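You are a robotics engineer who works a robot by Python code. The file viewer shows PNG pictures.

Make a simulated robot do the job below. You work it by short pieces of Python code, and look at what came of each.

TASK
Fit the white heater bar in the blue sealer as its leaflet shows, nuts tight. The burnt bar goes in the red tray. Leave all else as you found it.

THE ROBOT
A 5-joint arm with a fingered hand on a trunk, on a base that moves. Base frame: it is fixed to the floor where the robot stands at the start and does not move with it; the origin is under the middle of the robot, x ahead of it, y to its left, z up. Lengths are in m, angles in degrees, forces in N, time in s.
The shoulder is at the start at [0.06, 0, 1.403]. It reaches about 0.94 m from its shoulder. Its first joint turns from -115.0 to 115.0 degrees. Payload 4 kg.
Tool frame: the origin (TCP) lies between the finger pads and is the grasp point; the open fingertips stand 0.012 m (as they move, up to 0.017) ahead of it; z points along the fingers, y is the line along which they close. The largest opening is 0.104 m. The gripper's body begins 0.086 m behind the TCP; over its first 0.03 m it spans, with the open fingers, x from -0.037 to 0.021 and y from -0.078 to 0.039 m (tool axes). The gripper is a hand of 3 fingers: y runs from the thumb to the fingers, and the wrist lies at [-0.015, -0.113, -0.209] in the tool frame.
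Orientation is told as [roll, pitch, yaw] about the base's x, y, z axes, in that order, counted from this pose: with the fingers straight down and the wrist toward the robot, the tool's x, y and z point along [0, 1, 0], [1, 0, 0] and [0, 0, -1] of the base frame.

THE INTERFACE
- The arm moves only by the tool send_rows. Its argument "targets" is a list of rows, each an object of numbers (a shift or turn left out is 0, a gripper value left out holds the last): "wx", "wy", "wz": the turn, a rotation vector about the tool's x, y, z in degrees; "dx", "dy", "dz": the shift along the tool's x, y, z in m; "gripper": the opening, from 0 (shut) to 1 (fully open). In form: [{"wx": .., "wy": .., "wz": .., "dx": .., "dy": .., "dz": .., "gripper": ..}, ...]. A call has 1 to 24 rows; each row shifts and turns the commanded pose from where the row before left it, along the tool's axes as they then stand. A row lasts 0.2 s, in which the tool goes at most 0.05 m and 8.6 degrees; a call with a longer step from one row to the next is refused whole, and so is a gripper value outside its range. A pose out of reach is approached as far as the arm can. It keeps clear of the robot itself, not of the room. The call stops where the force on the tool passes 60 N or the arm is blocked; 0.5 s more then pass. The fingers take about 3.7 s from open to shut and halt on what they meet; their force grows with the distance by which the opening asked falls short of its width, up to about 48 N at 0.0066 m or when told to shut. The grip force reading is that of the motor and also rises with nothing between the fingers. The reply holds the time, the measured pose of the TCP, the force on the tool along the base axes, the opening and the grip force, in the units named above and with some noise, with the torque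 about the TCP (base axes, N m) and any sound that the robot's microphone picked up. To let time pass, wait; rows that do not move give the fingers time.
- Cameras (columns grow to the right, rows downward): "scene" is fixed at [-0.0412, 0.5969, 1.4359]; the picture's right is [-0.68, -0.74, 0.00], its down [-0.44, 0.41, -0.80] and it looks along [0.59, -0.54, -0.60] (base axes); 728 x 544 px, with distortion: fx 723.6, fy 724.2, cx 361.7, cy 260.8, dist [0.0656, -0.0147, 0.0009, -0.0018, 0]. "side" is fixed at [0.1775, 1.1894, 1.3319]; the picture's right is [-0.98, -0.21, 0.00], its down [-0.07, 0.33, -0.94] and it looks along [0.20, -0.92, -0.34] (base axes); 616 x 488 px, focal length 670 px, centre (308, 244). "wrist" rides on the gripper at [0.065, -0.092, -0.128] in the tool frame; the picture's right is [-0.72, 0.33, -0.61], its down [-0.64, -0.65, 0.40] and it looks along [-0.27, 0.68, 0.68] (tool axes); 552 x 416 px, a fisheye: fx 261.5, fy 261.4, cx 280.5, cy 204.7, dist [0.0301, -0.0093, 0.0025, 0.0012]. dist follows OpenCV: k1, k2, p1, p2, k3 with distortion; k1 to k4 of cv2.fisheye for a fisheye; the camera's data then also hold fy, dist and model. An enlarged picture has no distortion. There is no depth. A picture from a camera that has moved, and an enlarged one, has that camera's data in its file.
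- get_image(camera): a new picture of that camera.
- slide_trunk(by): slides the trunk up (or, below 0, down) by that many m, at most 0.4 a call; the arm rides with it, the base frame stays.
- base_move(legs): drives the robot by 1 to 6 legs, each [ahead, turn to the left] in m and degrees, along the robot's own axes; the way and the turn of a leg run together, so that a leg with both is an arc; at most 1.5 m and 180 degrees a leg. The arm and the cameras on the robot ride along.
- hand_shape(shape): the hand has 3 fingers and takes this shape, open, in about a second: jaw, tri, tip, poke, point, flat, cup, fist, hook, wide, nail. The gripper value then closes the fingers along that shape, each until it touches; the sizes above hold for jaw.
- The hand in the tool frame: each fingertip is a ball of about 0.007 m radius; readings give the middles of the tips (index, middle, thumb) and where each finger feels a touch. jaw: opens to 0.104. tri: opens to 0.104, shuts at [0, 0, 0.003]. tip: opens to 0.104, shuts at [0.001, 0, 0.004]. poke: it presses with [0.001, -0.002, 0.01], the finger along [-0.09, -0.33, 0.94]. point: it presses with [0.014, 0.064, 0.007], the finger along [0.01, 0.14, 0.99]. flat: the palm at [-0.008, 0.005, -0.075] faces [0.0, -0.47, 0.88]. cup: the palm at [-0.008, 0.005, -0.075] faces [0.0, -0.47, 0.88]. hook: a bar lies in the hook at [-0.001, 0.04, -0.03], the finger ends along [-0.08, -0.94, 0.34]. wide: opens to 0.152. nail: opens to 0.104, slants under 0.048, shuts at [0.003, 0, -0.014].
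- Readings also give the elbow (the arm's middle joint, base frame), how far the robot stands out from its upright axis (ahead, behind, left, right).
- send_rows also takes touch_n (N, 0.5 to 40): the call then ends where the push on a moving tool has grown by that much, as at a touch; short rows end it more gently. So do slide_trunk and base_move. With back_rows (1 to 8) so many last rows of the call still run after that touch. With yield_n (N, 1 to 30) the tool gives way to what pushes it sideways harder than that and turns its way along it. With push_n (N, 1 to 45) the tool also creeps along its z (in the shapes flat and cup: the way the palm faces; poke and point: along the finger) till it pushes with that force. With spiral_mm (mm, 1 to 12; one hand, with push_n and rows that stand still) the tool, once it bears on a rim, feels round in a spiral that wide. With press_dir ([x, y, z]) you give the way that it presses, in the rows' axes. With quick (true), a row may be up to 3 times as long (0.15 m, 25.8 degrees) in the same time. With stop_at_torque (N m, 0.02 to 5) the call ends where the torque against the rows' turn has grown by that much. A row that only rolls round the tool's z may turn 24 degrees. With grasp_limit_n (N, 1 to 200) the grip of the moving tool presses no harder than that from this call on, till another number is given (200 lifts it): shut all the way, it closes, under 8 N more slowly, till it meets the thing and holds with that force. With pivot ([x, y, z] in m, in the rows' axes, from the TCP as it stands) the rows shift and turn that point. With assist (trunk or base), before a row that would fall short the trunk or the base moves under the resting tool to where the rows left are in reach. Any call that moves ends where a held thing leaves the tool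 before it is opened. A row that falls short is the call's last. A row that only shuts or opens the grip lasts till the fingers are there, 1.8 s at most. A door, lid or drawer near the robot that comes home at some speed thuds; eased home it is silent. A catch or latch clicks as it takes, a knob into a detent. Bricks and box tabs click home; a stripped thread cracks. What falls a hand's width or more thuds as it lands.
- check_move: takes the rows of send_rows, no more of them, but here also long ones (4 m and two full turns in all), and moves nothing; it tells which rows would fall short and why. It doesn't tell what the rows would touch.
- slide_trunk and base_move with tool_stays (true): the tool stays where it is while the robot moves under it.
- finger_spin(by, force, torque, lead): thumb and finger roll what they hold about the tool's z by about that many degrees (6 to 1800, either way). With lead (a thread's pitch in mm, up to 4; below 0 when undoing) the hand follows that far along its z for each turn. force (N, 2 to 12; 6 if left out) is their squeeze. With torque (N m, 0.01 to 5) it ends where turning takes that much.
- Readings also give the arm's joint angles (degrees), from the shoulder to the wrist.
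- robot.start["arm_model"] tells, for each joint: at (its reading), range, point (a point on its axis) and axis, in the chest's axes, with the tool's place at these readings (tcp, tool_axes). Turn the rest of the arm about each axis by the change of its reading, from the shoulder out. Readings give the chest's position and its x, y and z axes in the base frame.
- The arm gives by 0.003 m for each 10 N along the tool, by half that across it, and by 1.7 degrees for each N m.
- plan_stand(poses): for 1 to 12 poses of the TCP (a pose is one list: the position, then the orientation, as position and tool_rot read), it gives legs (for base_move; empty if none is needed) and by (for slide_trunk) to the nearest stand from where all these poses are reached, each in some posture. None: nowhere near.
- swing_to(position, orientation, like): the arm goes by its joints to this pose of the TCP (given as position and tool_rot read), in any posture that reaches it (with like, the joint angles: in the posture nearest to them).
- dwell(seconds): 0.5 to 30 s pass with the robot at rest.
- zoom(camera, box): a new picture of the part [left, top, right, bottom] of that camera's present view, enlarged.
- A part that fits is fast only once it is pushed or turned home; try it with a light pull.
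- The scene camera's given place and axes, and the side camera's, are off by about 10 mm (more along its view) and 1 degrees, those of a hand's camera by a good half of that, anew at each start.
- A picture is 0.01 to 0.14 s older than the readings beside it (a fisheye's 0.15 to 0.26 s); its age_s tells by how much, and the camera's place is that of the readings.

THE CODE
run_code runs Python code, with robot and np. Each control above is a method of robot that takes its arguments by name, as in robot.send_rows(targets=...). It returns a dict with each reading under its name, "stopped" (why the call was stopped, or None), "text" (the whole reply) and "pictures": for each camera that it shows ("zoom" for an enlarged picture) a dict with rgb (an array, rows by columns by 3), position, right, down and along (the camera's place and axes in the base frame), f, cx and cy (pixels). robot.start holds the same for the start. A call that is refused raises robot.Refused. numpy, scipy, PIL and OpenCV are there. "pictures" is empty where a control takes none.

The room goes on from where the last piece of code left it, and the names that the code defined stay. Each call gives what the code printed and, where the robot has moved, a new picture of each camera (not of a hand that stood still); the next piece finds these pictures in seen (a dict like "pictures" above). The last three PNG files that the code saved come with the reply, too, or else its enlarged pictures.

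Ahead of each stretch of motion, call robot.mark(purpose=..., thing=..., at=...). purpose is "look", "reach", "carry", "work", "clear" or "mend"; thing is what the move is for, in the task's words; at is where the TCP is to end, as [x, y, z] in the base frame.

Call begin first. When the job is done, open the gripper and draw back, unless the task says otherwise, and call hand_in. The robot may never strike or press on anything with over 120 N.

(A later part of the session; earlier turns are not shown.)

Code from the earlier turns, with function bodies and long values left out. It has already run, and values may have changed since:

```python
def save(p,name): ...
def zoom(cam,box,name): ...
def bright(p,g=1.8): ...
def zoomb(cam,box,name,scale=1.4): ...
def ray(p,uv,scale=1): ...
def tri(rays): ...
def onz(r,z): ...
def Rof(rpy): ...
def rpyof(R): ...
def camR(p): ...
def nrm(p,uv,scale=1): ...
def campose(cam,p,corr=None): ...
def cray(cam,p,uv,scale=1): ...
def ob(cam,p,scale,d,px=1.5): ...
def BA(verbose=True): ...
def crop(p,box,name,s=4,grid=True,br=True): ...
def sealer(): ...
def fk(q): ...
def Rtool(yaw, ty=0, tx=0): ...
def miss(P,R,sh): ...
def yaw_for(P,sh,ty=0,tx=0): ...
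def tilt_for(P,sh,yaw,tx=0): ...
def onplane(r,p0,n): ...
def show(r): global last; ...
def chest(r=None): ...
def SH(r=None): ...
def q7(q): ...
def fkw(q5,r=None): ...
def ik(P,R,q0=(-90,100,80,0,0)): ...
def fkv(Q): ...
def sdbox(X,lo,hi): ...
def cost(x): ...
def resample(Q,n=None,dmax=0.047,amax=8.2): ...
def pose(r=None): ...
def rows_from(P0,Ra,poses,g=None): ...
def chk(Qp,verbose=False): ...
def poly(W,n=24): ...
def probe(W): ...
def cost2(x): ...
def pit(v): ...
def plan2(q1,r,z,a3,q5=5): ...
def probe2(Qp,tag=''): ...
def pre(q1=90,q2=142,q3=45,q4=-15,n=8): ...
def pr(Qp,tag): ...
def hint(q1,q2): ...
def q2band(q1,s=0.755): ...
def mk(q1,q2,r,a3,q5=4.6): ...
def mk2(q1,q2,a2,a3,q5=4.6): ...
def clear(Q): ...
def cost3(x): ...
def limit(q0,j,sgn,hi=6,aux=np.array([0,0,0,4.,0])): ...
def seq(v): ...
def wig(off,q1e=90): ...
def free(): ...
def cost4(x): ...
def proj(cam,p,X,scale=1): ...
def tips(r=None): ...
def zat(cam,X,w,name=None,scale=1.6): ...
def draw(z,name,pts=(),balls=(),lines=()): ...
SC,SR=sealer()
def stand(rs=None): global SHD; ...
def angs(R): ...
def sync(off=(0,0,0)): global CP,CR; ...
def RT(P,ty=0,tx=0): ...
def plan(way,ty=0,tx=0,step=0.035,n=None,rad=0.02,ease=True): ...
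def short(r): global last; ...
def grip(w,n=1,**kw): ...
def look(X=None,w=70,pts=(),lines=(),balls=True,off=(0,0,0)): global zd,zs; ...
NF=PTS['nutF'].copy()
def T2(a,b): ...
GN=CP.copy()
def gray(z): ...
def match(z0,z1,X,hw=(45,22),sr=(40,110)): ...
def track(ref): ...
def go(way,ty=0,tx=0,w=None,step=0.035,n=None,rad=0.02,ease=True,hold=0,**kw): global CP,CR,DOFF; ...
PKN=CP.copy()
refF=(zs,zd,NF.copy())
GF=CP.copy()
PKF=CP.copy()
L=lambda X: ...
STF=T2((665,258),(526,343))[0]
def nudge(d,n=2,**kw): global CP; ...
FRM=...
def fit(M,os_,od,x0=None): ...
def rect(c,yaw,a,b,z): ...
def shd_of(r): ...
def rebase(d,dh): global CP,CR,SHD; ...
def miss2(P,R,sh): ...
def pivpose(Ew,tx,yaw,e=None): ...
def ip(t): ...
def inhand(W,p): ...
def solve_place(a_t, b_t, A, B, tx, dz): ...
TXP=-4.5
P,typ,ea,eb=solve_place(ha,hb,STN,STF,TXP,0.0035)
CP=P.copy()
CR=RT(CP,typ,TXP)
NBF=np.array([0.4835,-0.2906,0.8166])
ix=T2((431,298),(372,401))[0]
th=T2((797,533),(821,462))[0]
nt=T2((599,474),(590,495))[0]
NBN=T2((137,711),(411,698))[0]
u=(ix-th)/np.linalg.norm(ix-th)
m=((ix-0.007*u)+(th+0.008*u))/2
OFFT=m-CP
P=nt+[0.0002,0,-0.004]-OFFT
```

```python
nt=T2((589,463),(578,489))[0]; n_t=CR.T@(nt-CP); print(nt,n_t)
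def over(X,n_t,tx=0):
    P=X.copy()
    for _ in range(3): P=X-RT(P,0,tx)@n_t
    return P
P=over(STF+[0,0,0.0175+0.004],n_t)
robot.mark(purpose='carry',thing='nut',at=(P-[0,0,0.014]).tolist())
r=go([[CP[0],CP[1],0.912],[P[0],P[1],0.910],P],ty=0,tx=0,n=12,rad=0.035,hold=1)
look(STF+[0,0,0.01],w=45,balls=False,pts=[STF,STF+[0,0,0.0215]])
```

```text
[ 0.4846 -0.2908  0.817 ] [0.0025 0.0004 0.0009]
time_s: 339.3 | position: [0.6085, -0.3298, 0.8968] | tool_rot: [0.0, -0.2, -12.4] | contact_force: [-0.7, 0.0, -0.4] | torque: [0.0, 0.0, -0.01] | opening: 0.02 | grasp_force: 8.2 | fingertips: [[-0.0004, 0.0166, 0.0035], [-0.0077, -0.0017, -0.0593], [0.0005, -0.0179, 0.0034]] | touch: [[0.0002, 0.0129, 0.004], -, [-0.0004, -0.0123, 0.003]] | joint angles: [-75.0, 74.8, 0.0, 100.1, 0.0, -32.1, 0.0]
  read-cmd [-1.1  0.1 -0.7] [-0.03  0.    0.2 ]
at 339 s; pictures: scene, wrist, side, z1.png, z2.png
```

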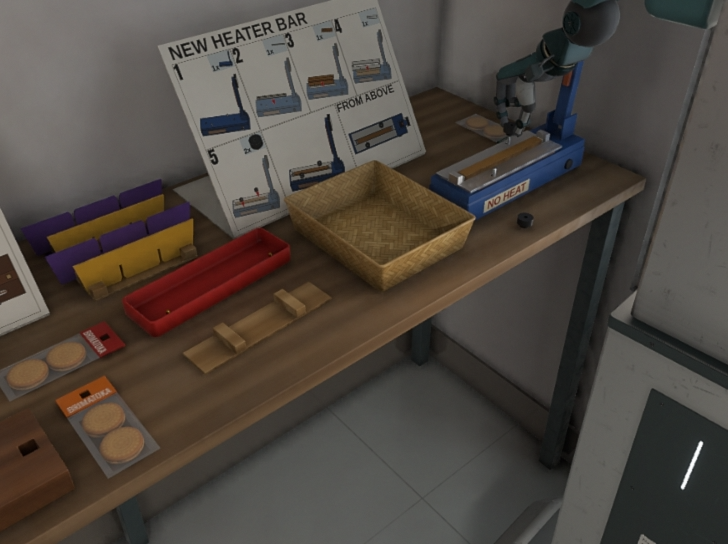

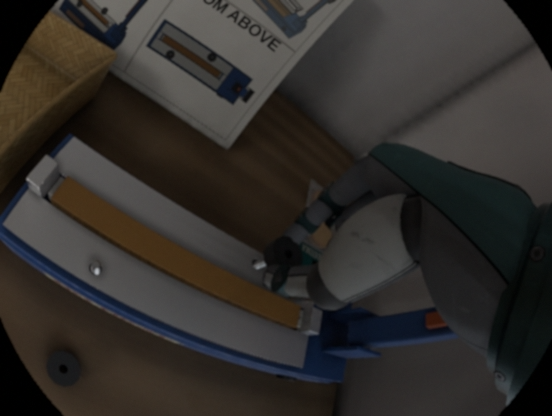

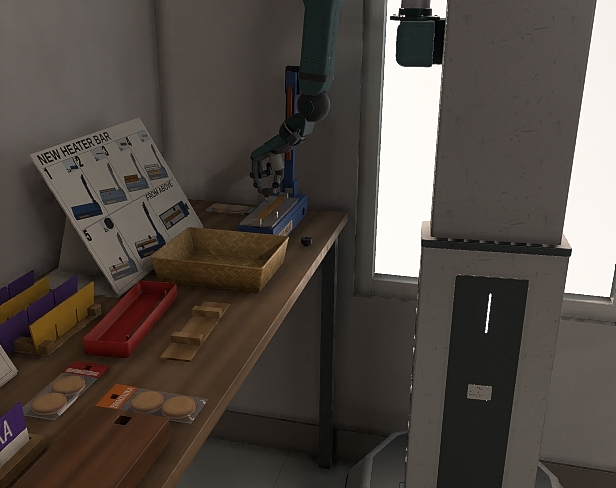

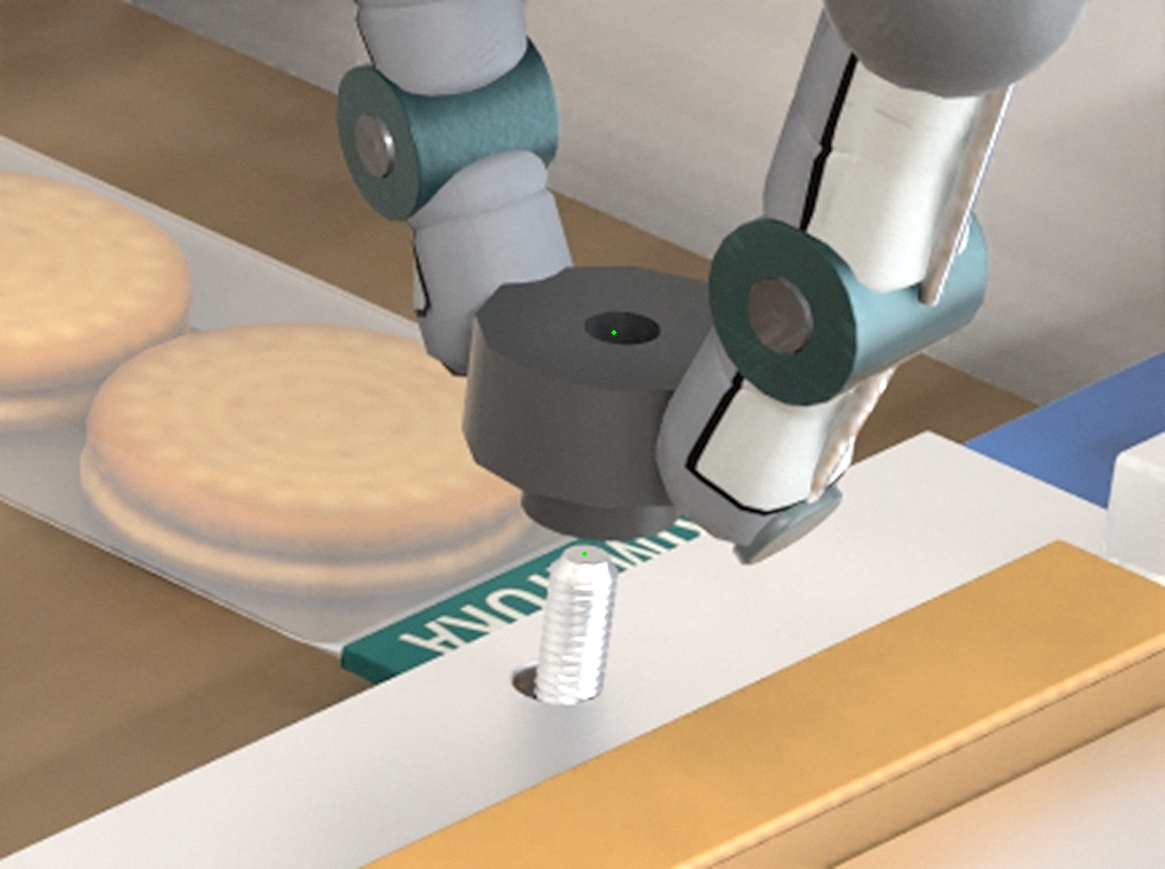

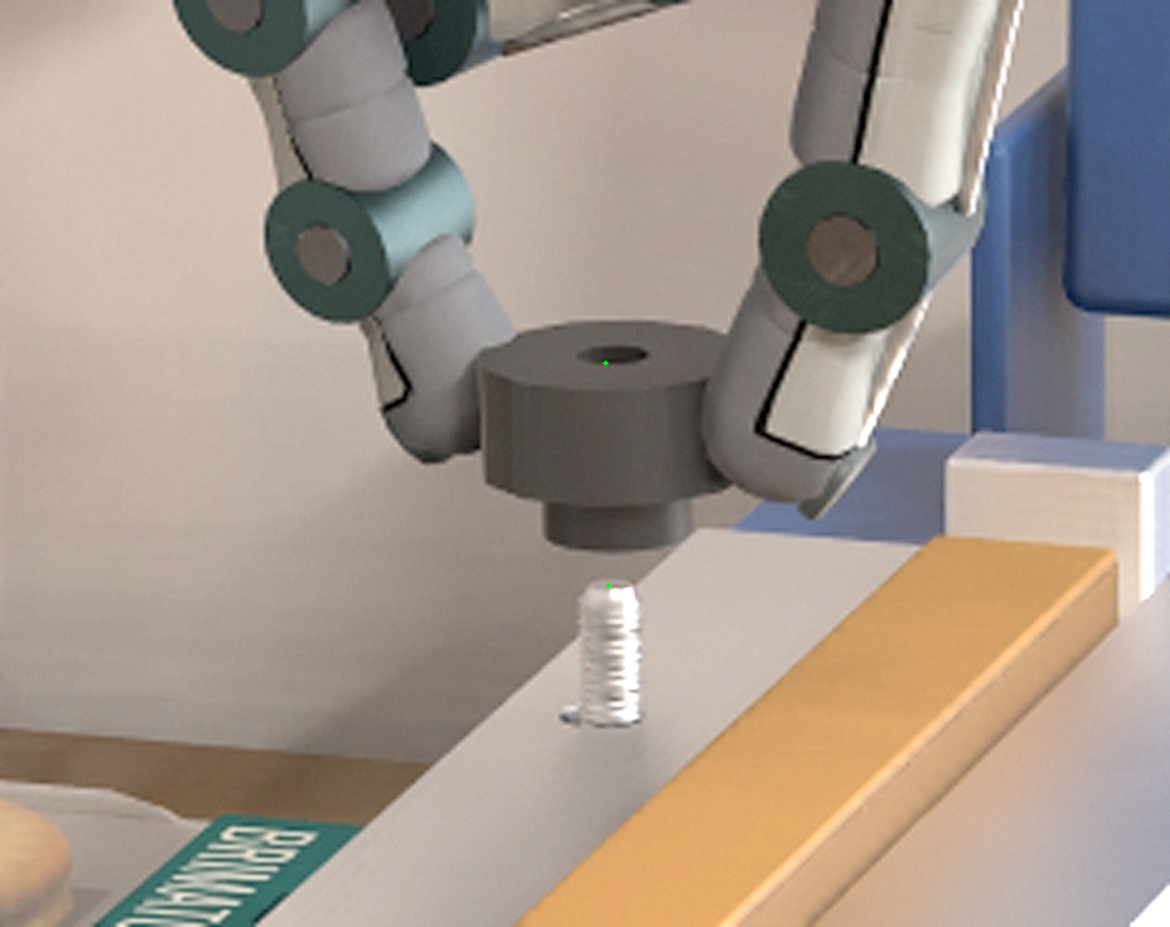

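```python
nt=T2((622,328),(612,355))[0]; nb=T2((600,504),(618,532))[0]; st=T2((586,553),(610,585))[0]
print((nt-st)*1000,(nb-st)*1000)
d=st-(0.3*nt+0.7*nb); d[2]=0
P=CP+d+[0,0,0.8826-nt[2]]; print(P-CP)
r=go([CP+d+[0,0,-0.002],P],ty=0,tx=0,n=6,rad=0.001,touch_n=2.5)
if r['stopped']: CP[:2]=P[:2]; CR=RT(CP,0,0)
look(NF,w=50,balls=False,pts=[NF+[0,0,0.0028]]); print(track(refF))
```

```text
[-0.4909 -0.1222 22.1163] [-0.9017  0.1796  5.2288]
[ 0.0008 -0.0001 -0.0146]
time_s: 340.9 | position: [0.6077, -0.3283, 0.884] | tool_rot: [0.0, -0.3, -12.3] | contact_force: [1.1, 0.7, -0.8] | torque: [0.01, -0.04, -0.01] | opening: 0.0202 | grasp_force: 7.7 | fingertips: [[-0.0004, 0.0166, 0.0035], [-0.0077, -0.0017, -0.0593], [0.0005, -0.0179, 0.0034]] | touch: [[-0.0004, 0.0124, 0.004], -, [0.0002, -0.0126, 0.0032]] | joint angles: [-75.0, 77.2, 0.0, 97.9, 0.0, -32.5, 0.0]
  read-cmd [-2.6  1.7  1.1] [0.07 0.   0.3 ]
(array([ 0.6102, -0.3274,  0.8828]), np.float64(0.05), 0.98)
at 341 s; pictures: scene, wrist, side, z1.png, z2.png
```

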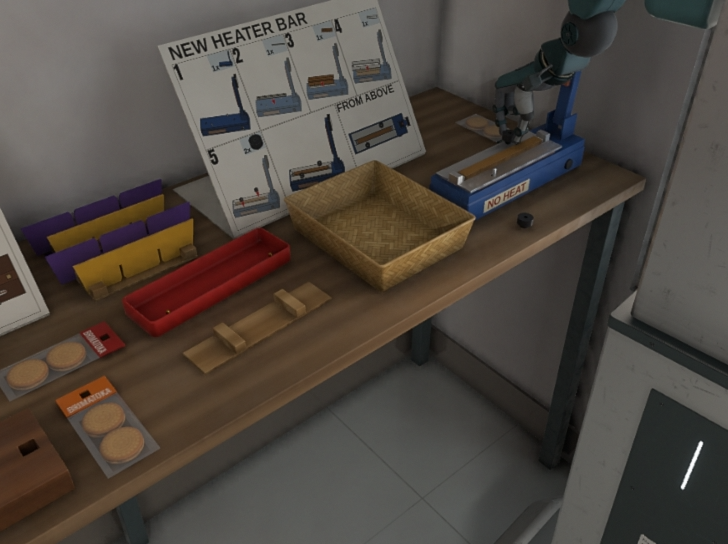

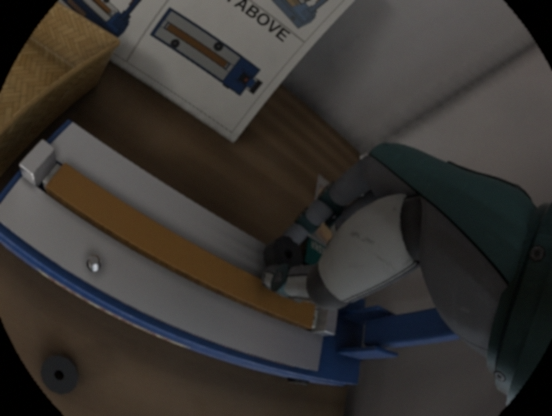

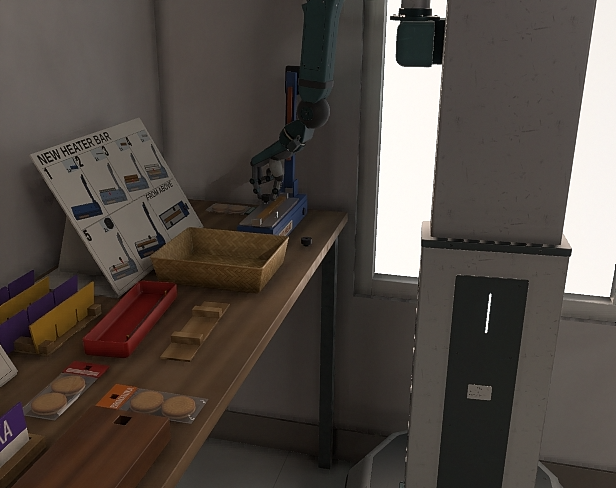

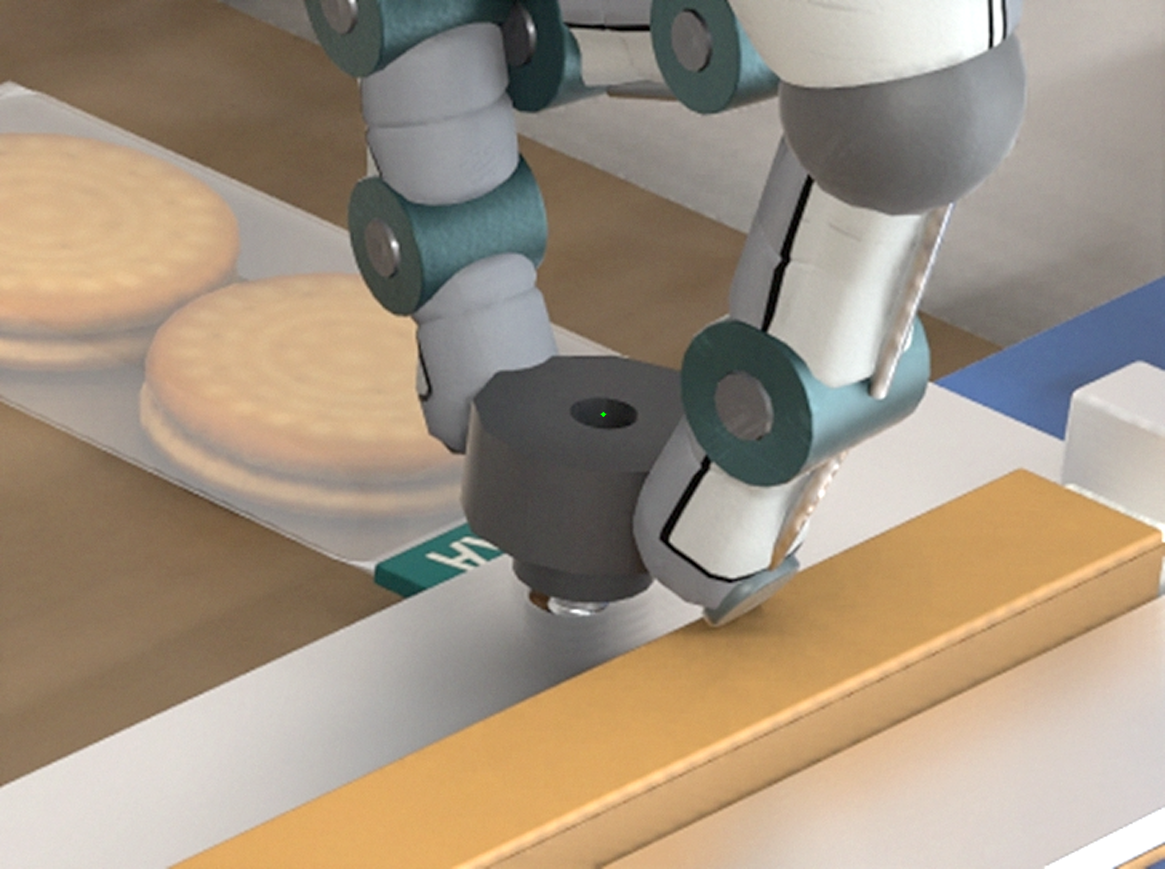

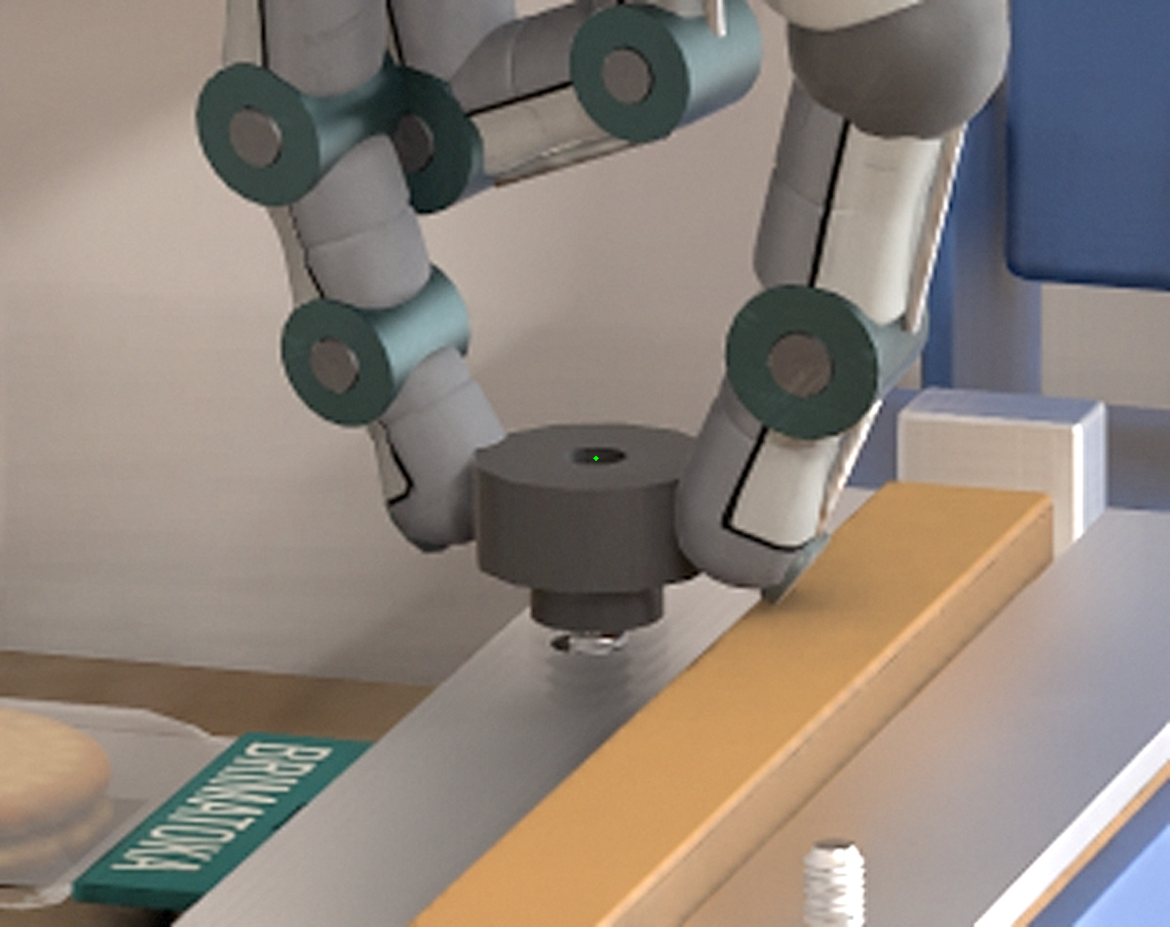

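```python
robot.mark(purpose='work',thing='nut',at=CP.tolist())
r=short(robot.finger_spin(by=360,force=5))
look(NF,w=50,balls=False,pts=[NF]); t=track(refF); print((t[0]-NF)*1000,t[1:])
```

```text
time_s: 361.4 | position: [0.6075, -0.3287, 0.8843] | tool_rot: [0.0, -0.3, -12.4] | contact_force: [0.7, -0.1, -0.3] | torque: [-0.01, 0.0, 0.02] | opening: 0.0286 | grasp_force: 0.0 | fingertips: [[0.006, 0.021, 0.0039], [-0.0085, -0.0026, -0.0519], [-0.0055, -0.0203, 0.0027]] | joint angles: [-74.9, 77.2, 0.0, 98.0, 0.0, -32.5, 0.0] | fingers rolled: 358.0 | strokes: 10
[ 0.0901 -0.1207  1.5026] (np.float64(0.02), 0.97)
at 361 s; pictures: scene, wrist, side, z1.png, z2.png
```

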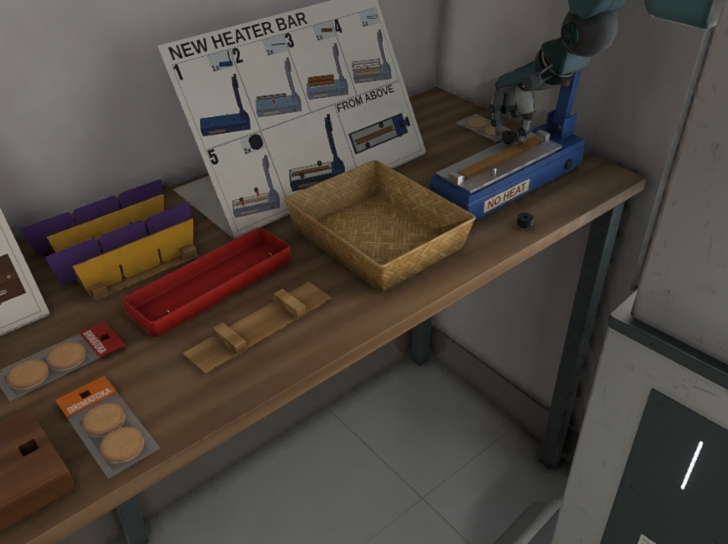

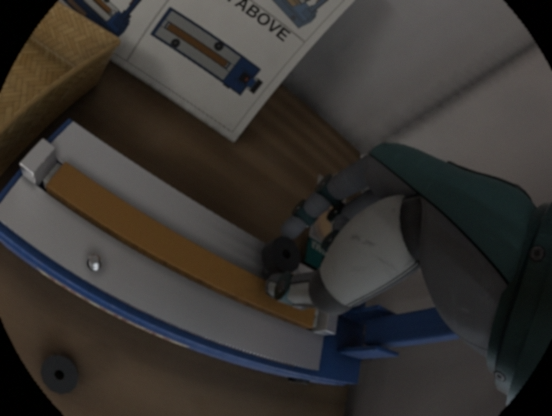

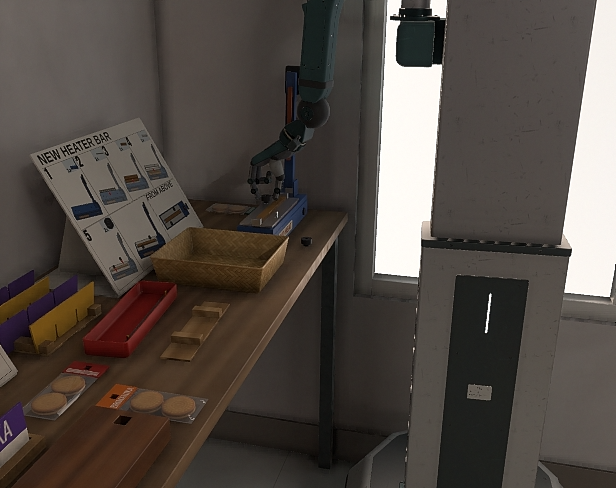

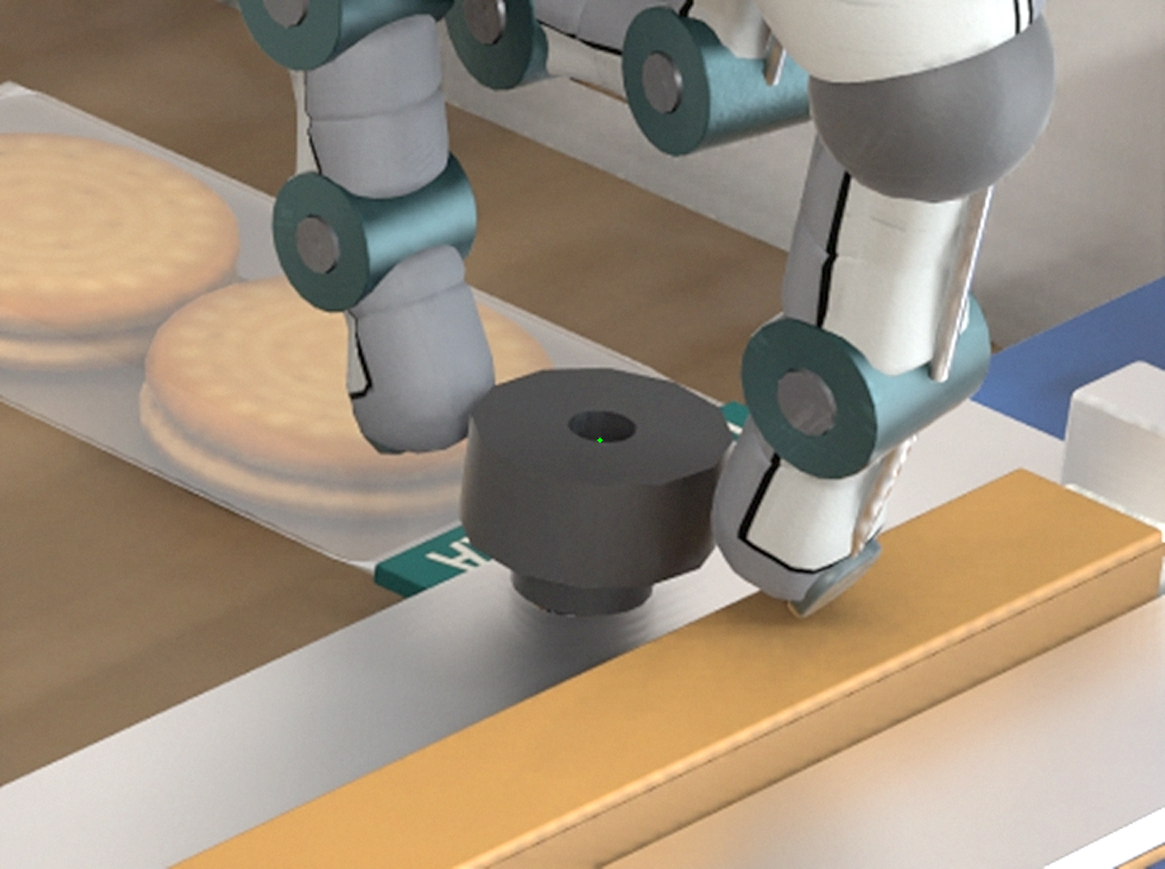

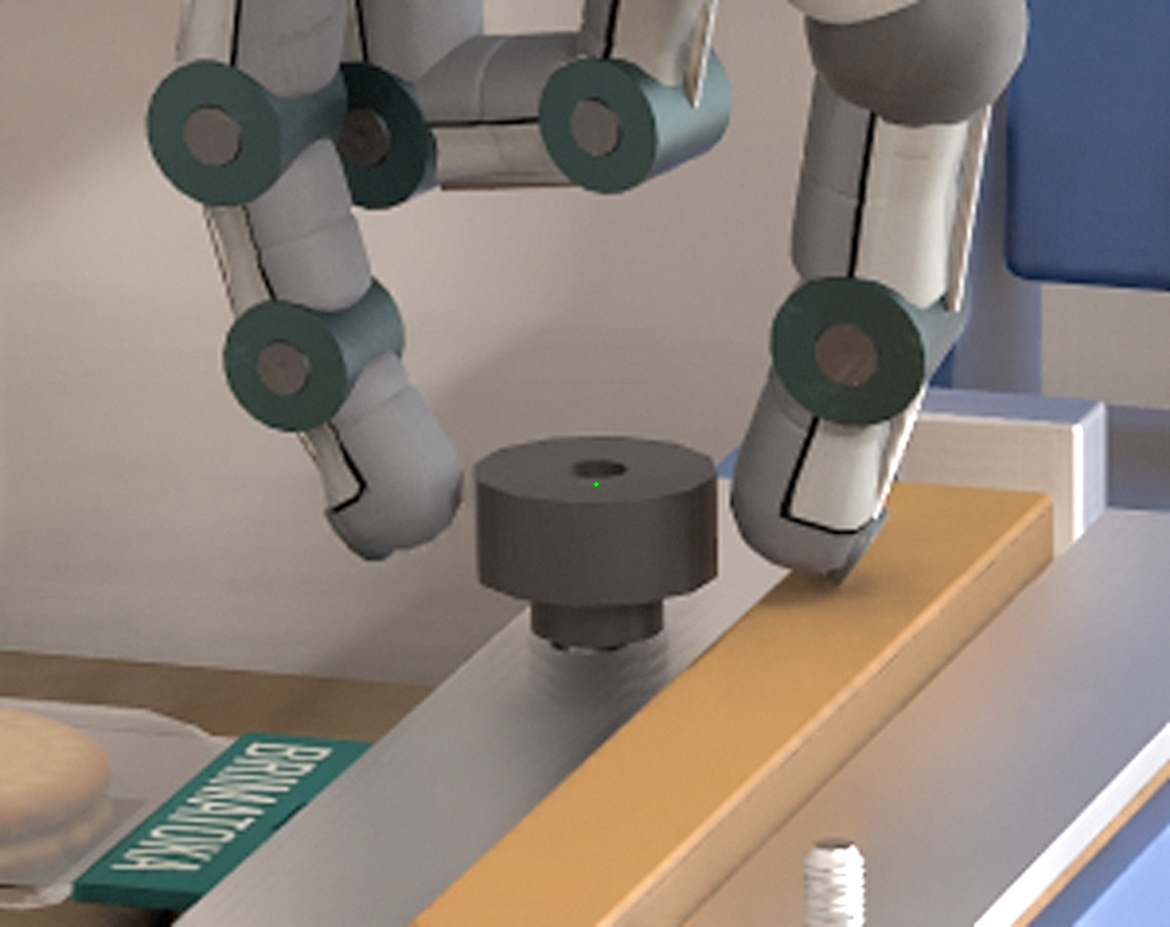

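```python
r=nudge(np.array([0,0,-0.0006]),n=1)
r=short(robot.finger_spin(by=420,force=7))
look(NF,w=50,balls=False,pts=[NF]); t=track(refF); print((t[0]-NF)*1000,t[1:])
```

```text
time_s: 362.0 | position: [0.6079, -0.3287, 0.8839] | tool_rot: [0.0, -0.3, -12.4] | contact_force: [0.8, 0.3, 1.9] | torque: [0.02, 0.03, 0.01] | opening: 0.0304 | grasp_force: 0.2 | fingertips: [[-0.0002, 0.0222, 0.0042], [-0.0082, -0.0037, -0.0477], [0.0, -0.0233, 0.0023]] | touch: [-, -, [0.0042, -0.0271, 0.0121]] | joint angles: [-74.9, 77.3, 0.0, 97.8, 0.0, -32.4, 0.0]
time_s: 386.6 | position: [0.6078, -0.3287, 0.884] | tool_rot: [0.0, -0.3, -12.4] | contact_force: [0.5, -0.1, 1.3] | mean force: [0.16, -0.33, 1.51] | torque: [-0.02, 0.07, -0.03] | opening: 0.0278 | grasp_force: 0.1 | fingertips: [[0.0071, 0.0205, 0.0039], [-0.0088, -0.003, -0.0511], [-0.0068, -0.0197, 0.0028]] | touch: [-, -, [-0.0046, -0.024, 0.0122]] | joint angles: [-74.9, 77.3, 0.0, 97.8, 0.0, -32.4, 0.0] | fingers rolled: 421.0 | strokes: 11
[ 0.1755 -0.1777 -0.1462] (np.float64(0.0), 0.96)
at 387 s; pictures: scene, wrist, side, z1.png, z2.png
```

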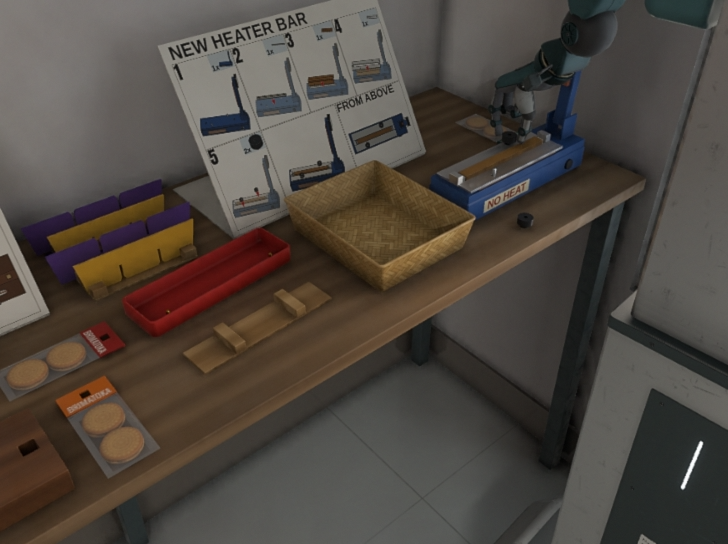

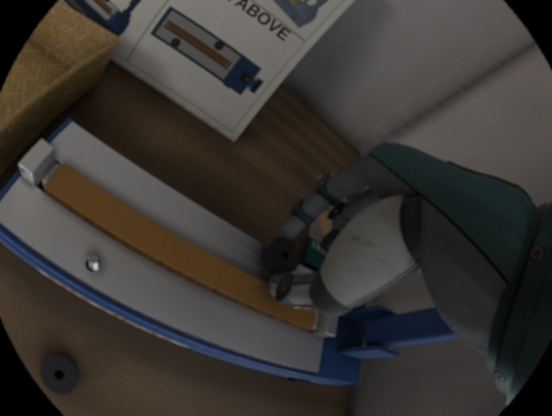

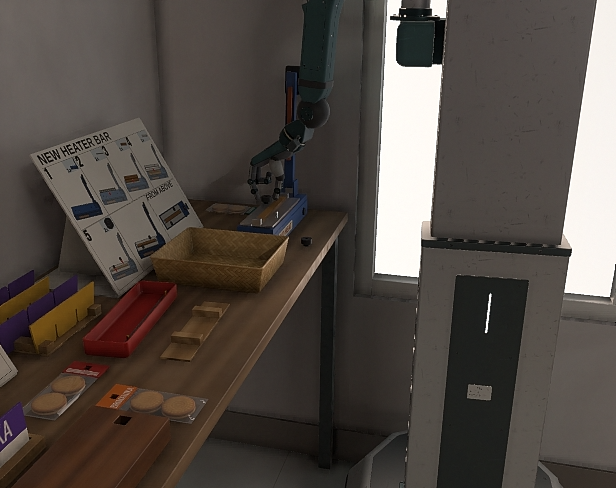

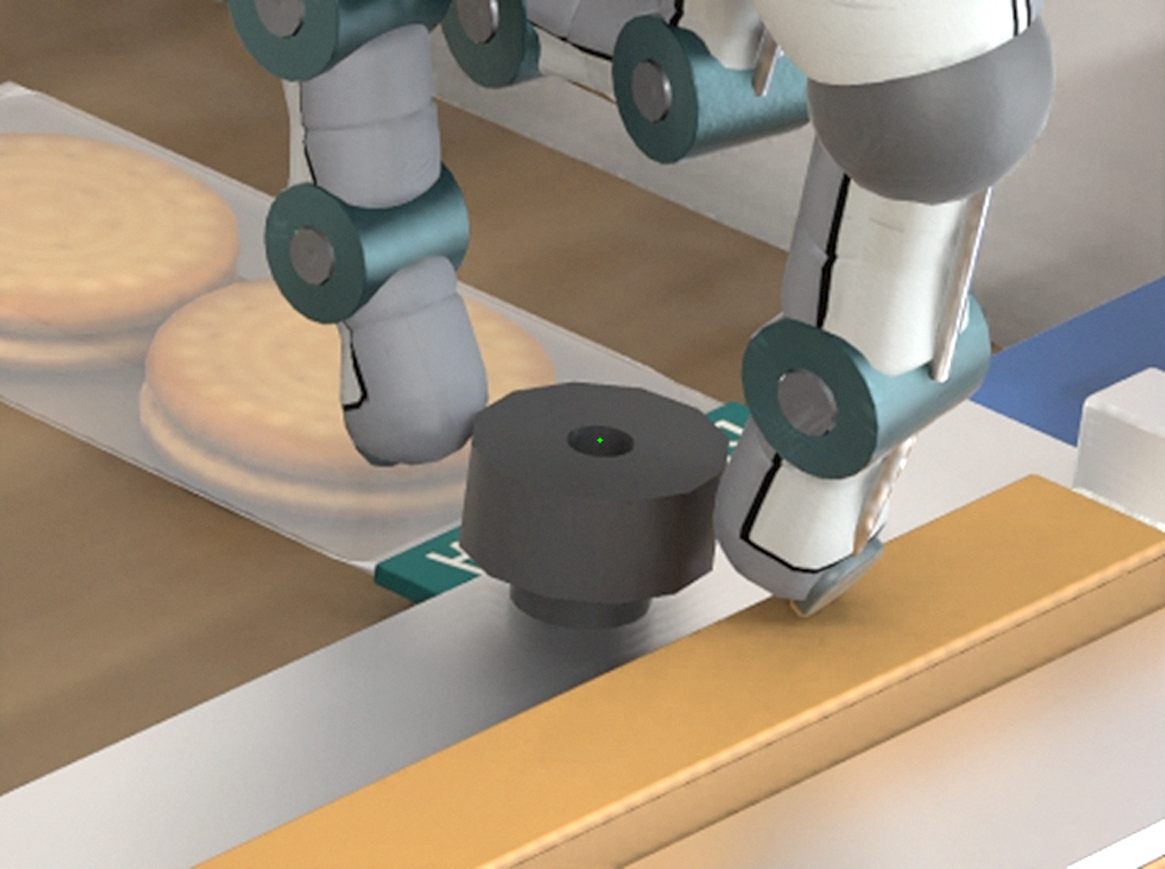

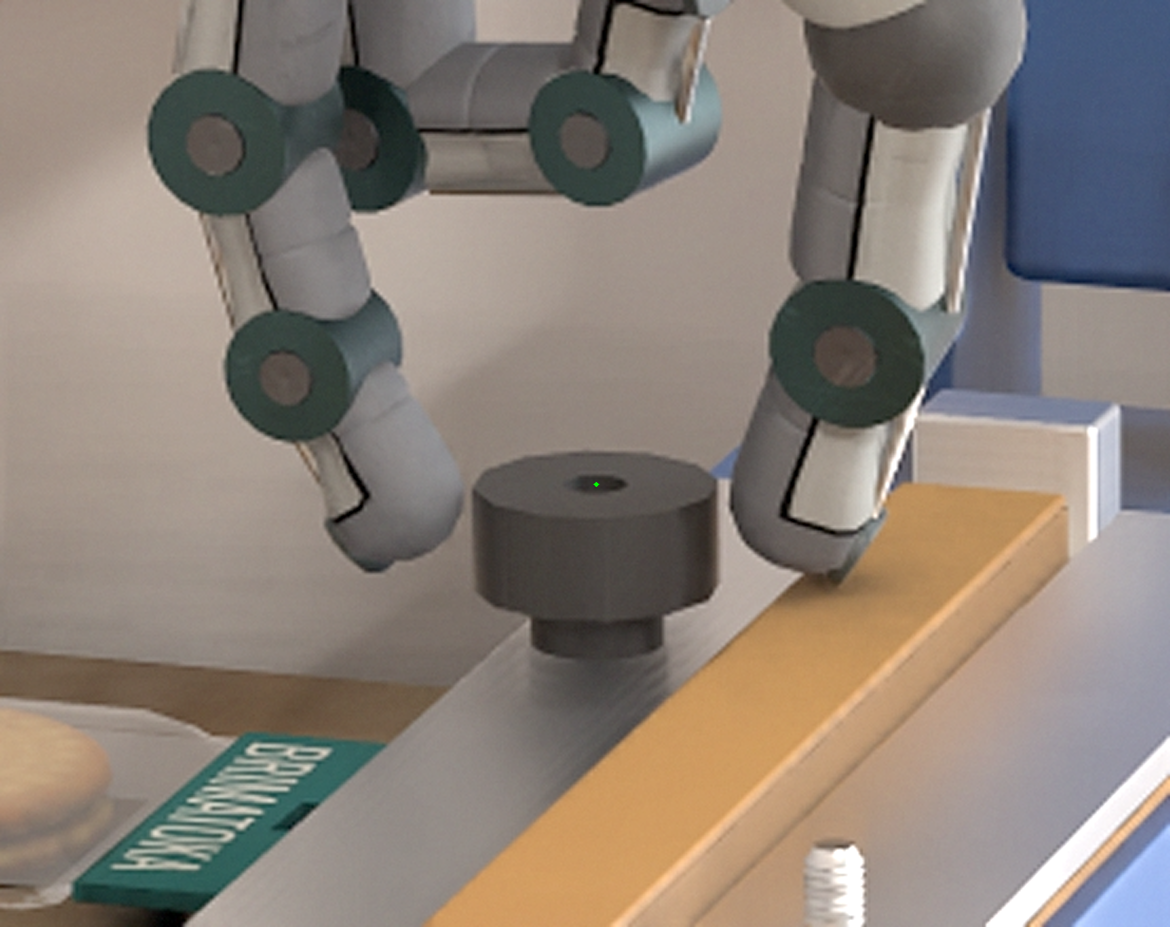

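```python
from scipy.ndimage import map_coordinates,gaussian_filter
def nutang(X,n=4):
    zz=[zat('scene',X-[0,0,0.004],30,scale=1) for _ in range(n)]; z=zz[0]
    g=gaussian_filter(np.mean([q['rgb'].astype(float).mean(2) for q in zz],0),2.0); G=np.hypot(*np.gradient(g))**0.5
    o,_=campose('scene',z); az=np.arctan2(*(o-X)[1::-1]); best=[]
    for a in np.arange(0,30,1.0):
        sc=[]
        for R in (0.0124,0.0125,0.0126,0.0127):
            an=np.radians(a+30*np.arange(13)); V=np.c_[R*np.cos(an),R*np.sin(an),0*an]
            pts=np.concatenate([V[:-1]*(1-u)+V[1:]*u for u in np.linspace(0,1,10,endpoint=False)])
            near=pts[np.cos(np.arctan2(pts[:,1],pts[:,0])-az)>0.2]
            for dz in (-0.0002,0,0.0002):
              s=0
              uv=proj('scene',z,X+pts+[0,0,dz],1); s+=map_coordinates(G,uv.T[::-1],order=1).sum()
              s+=max(map_coordinates(G,proj('scene',z,X+near+[0,0,dz-h],1).T[::-1],order=1).mean()*52 for h in (0.0113,0.0115,0.0117,0.0119,0.0121))
              sc.append(s)
        best.append(max(sc))
    best=np.array(best); return int(best.argmax()),round(float((best.max()-best.min())/best.max()),3),np.mean([bright(q) for q in zz],0).astype(np.uint8)
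a0=nutang(t[0]); print(a0[:2])
r=short(robot.finger_spin(by=45,force=12))
look(NF,w=50,balls=False,pts=[NF]); t=track(refF); print((t[0]-NF)*1000,t[1:])
a1=nutang(t[0]); print(a1[:2]); save(np.vstack([a0[2],a1[2]]),'z2.png')
```

```text
(20, 0.059)
time_s: 395.9 | position: [0.6078, -0.3287, 0.8838] | tool_rot: [0.0, -0.3, -12.4] | contact_force: [-0.4, 0.5, 0.8] | mean force: [-1.25, -0.74, 1.1] | torque: [0.0, 0.01, -0.04] | opening: 0.0294 | grasp_force: 0.1 | fingertips: [[0.0051, 0.0206, 0.0046], [-0.0082, -0.0028, -0.0513], [-0.0058, -0.0205, 0.0042]] | touch: [-, -, [-0.0032, -0.0238, 0.0116]] | joint angles: [-74.9, 77.3, 0.0, 97.8, 0.0, -32.4, 0.0] | fingers rolled: 47.0 | strokes: 3
[ 0.0887 -0.1809 -0.1983] (np.float64(0.02), 0.96)
(14, 0.081)
at 396 s; pictures: scene, wrist, side, z1.png, z2.png
```

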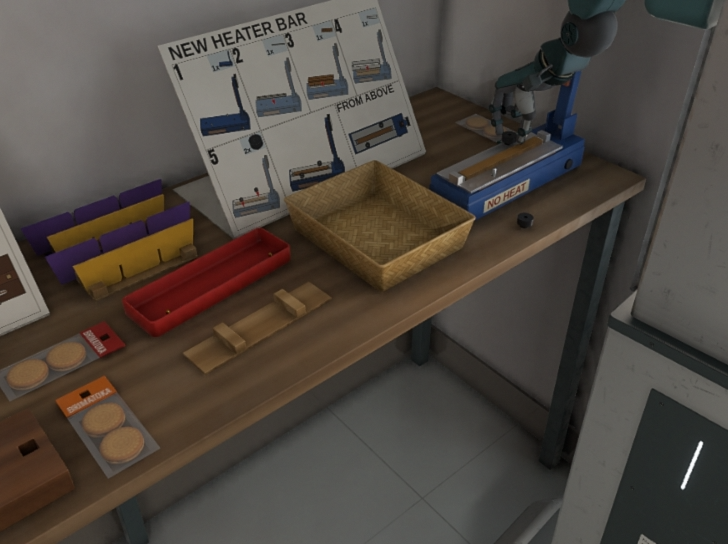

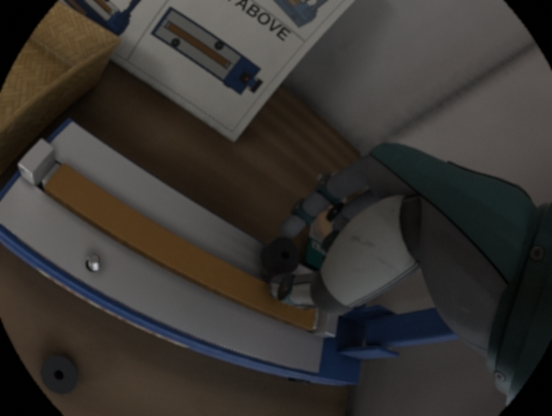

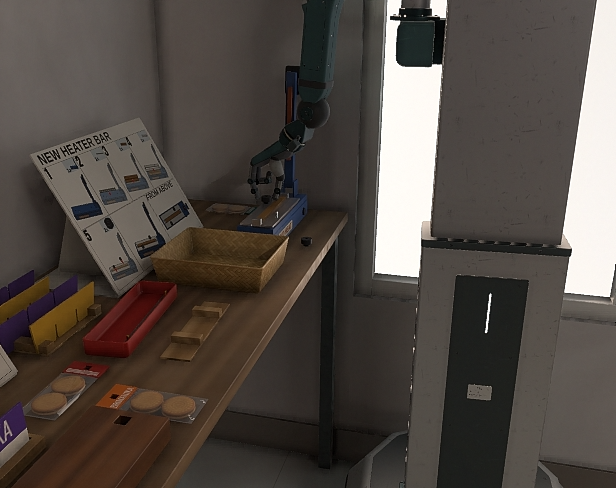

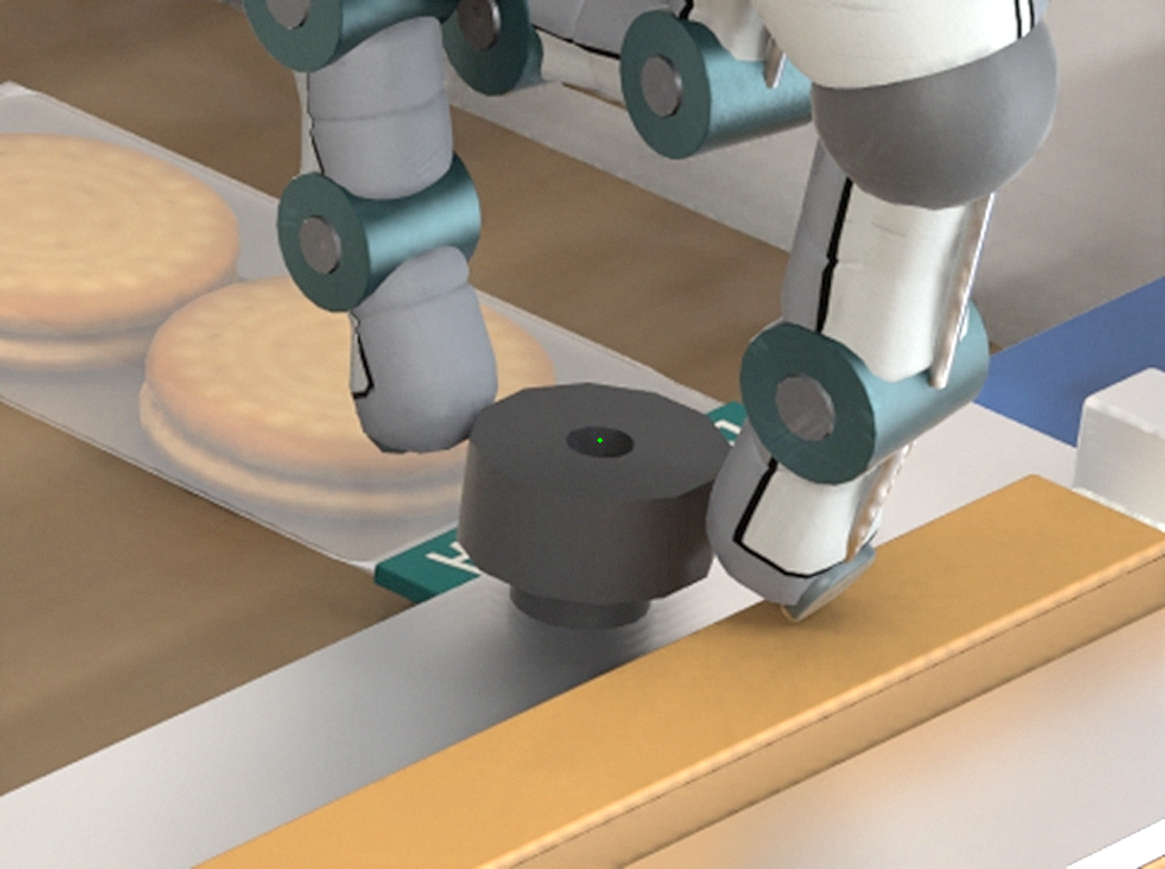

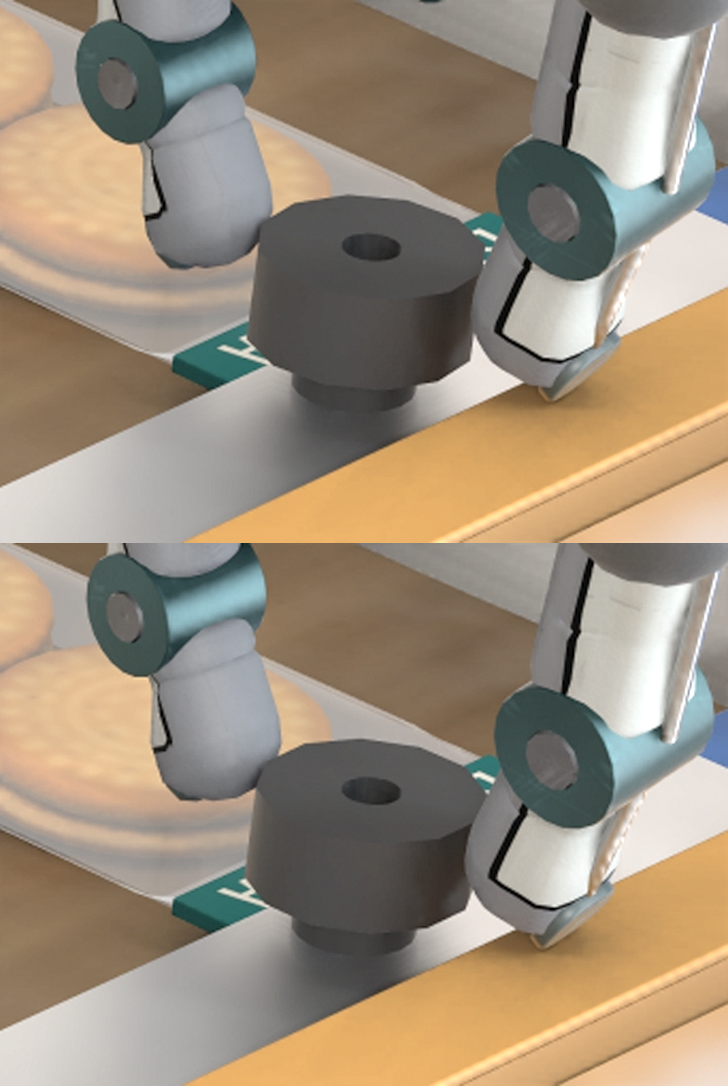

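```python
r=short(robot.finger_spin(by=22,force=12))
look(NF,w=50,balls=False,pts=[NF]); t=track(refF); print((t[0]-NF)*1000,t[1:])
a2=nutang(t[0]); print(a2[:2]); save(np.vstack([a1[2],a2[2]]),'z2.png')
```

```text
time_s: 405.0 | position: [0.6077, -0.3286, 0.884] | tool_rot: [0.0, -0.3, -12.4] | contact_force: [0.3, -0.3, 1.1] | mean force: [-0.52, -0.35, 1.07] | torque: [-0.01, 0.05, -0.01] | opening: 0.0254 | grasp_force: 0.1 | fingertips: [[0.0087, 0.0211, 0.0042], [-0.0094, -0.002, -0.0506], [-0.01, -0.0194, 0.0027]] | touch: [-, -, [-0.0072, -0.0232, 0.0118]] | joint angles: [-74.9, 77.3, 0.0, 97.8, 0.0, -32.4, 0.0] | fingers rolled: 23.0 | strokes: 3
[ 0.0823 -0.0255 -0.1875] (np.float64(0.03), 0.95)
(5, 0.098)
at 405 s; pictures: scene, wrist, side, z1.png, z2.png
```

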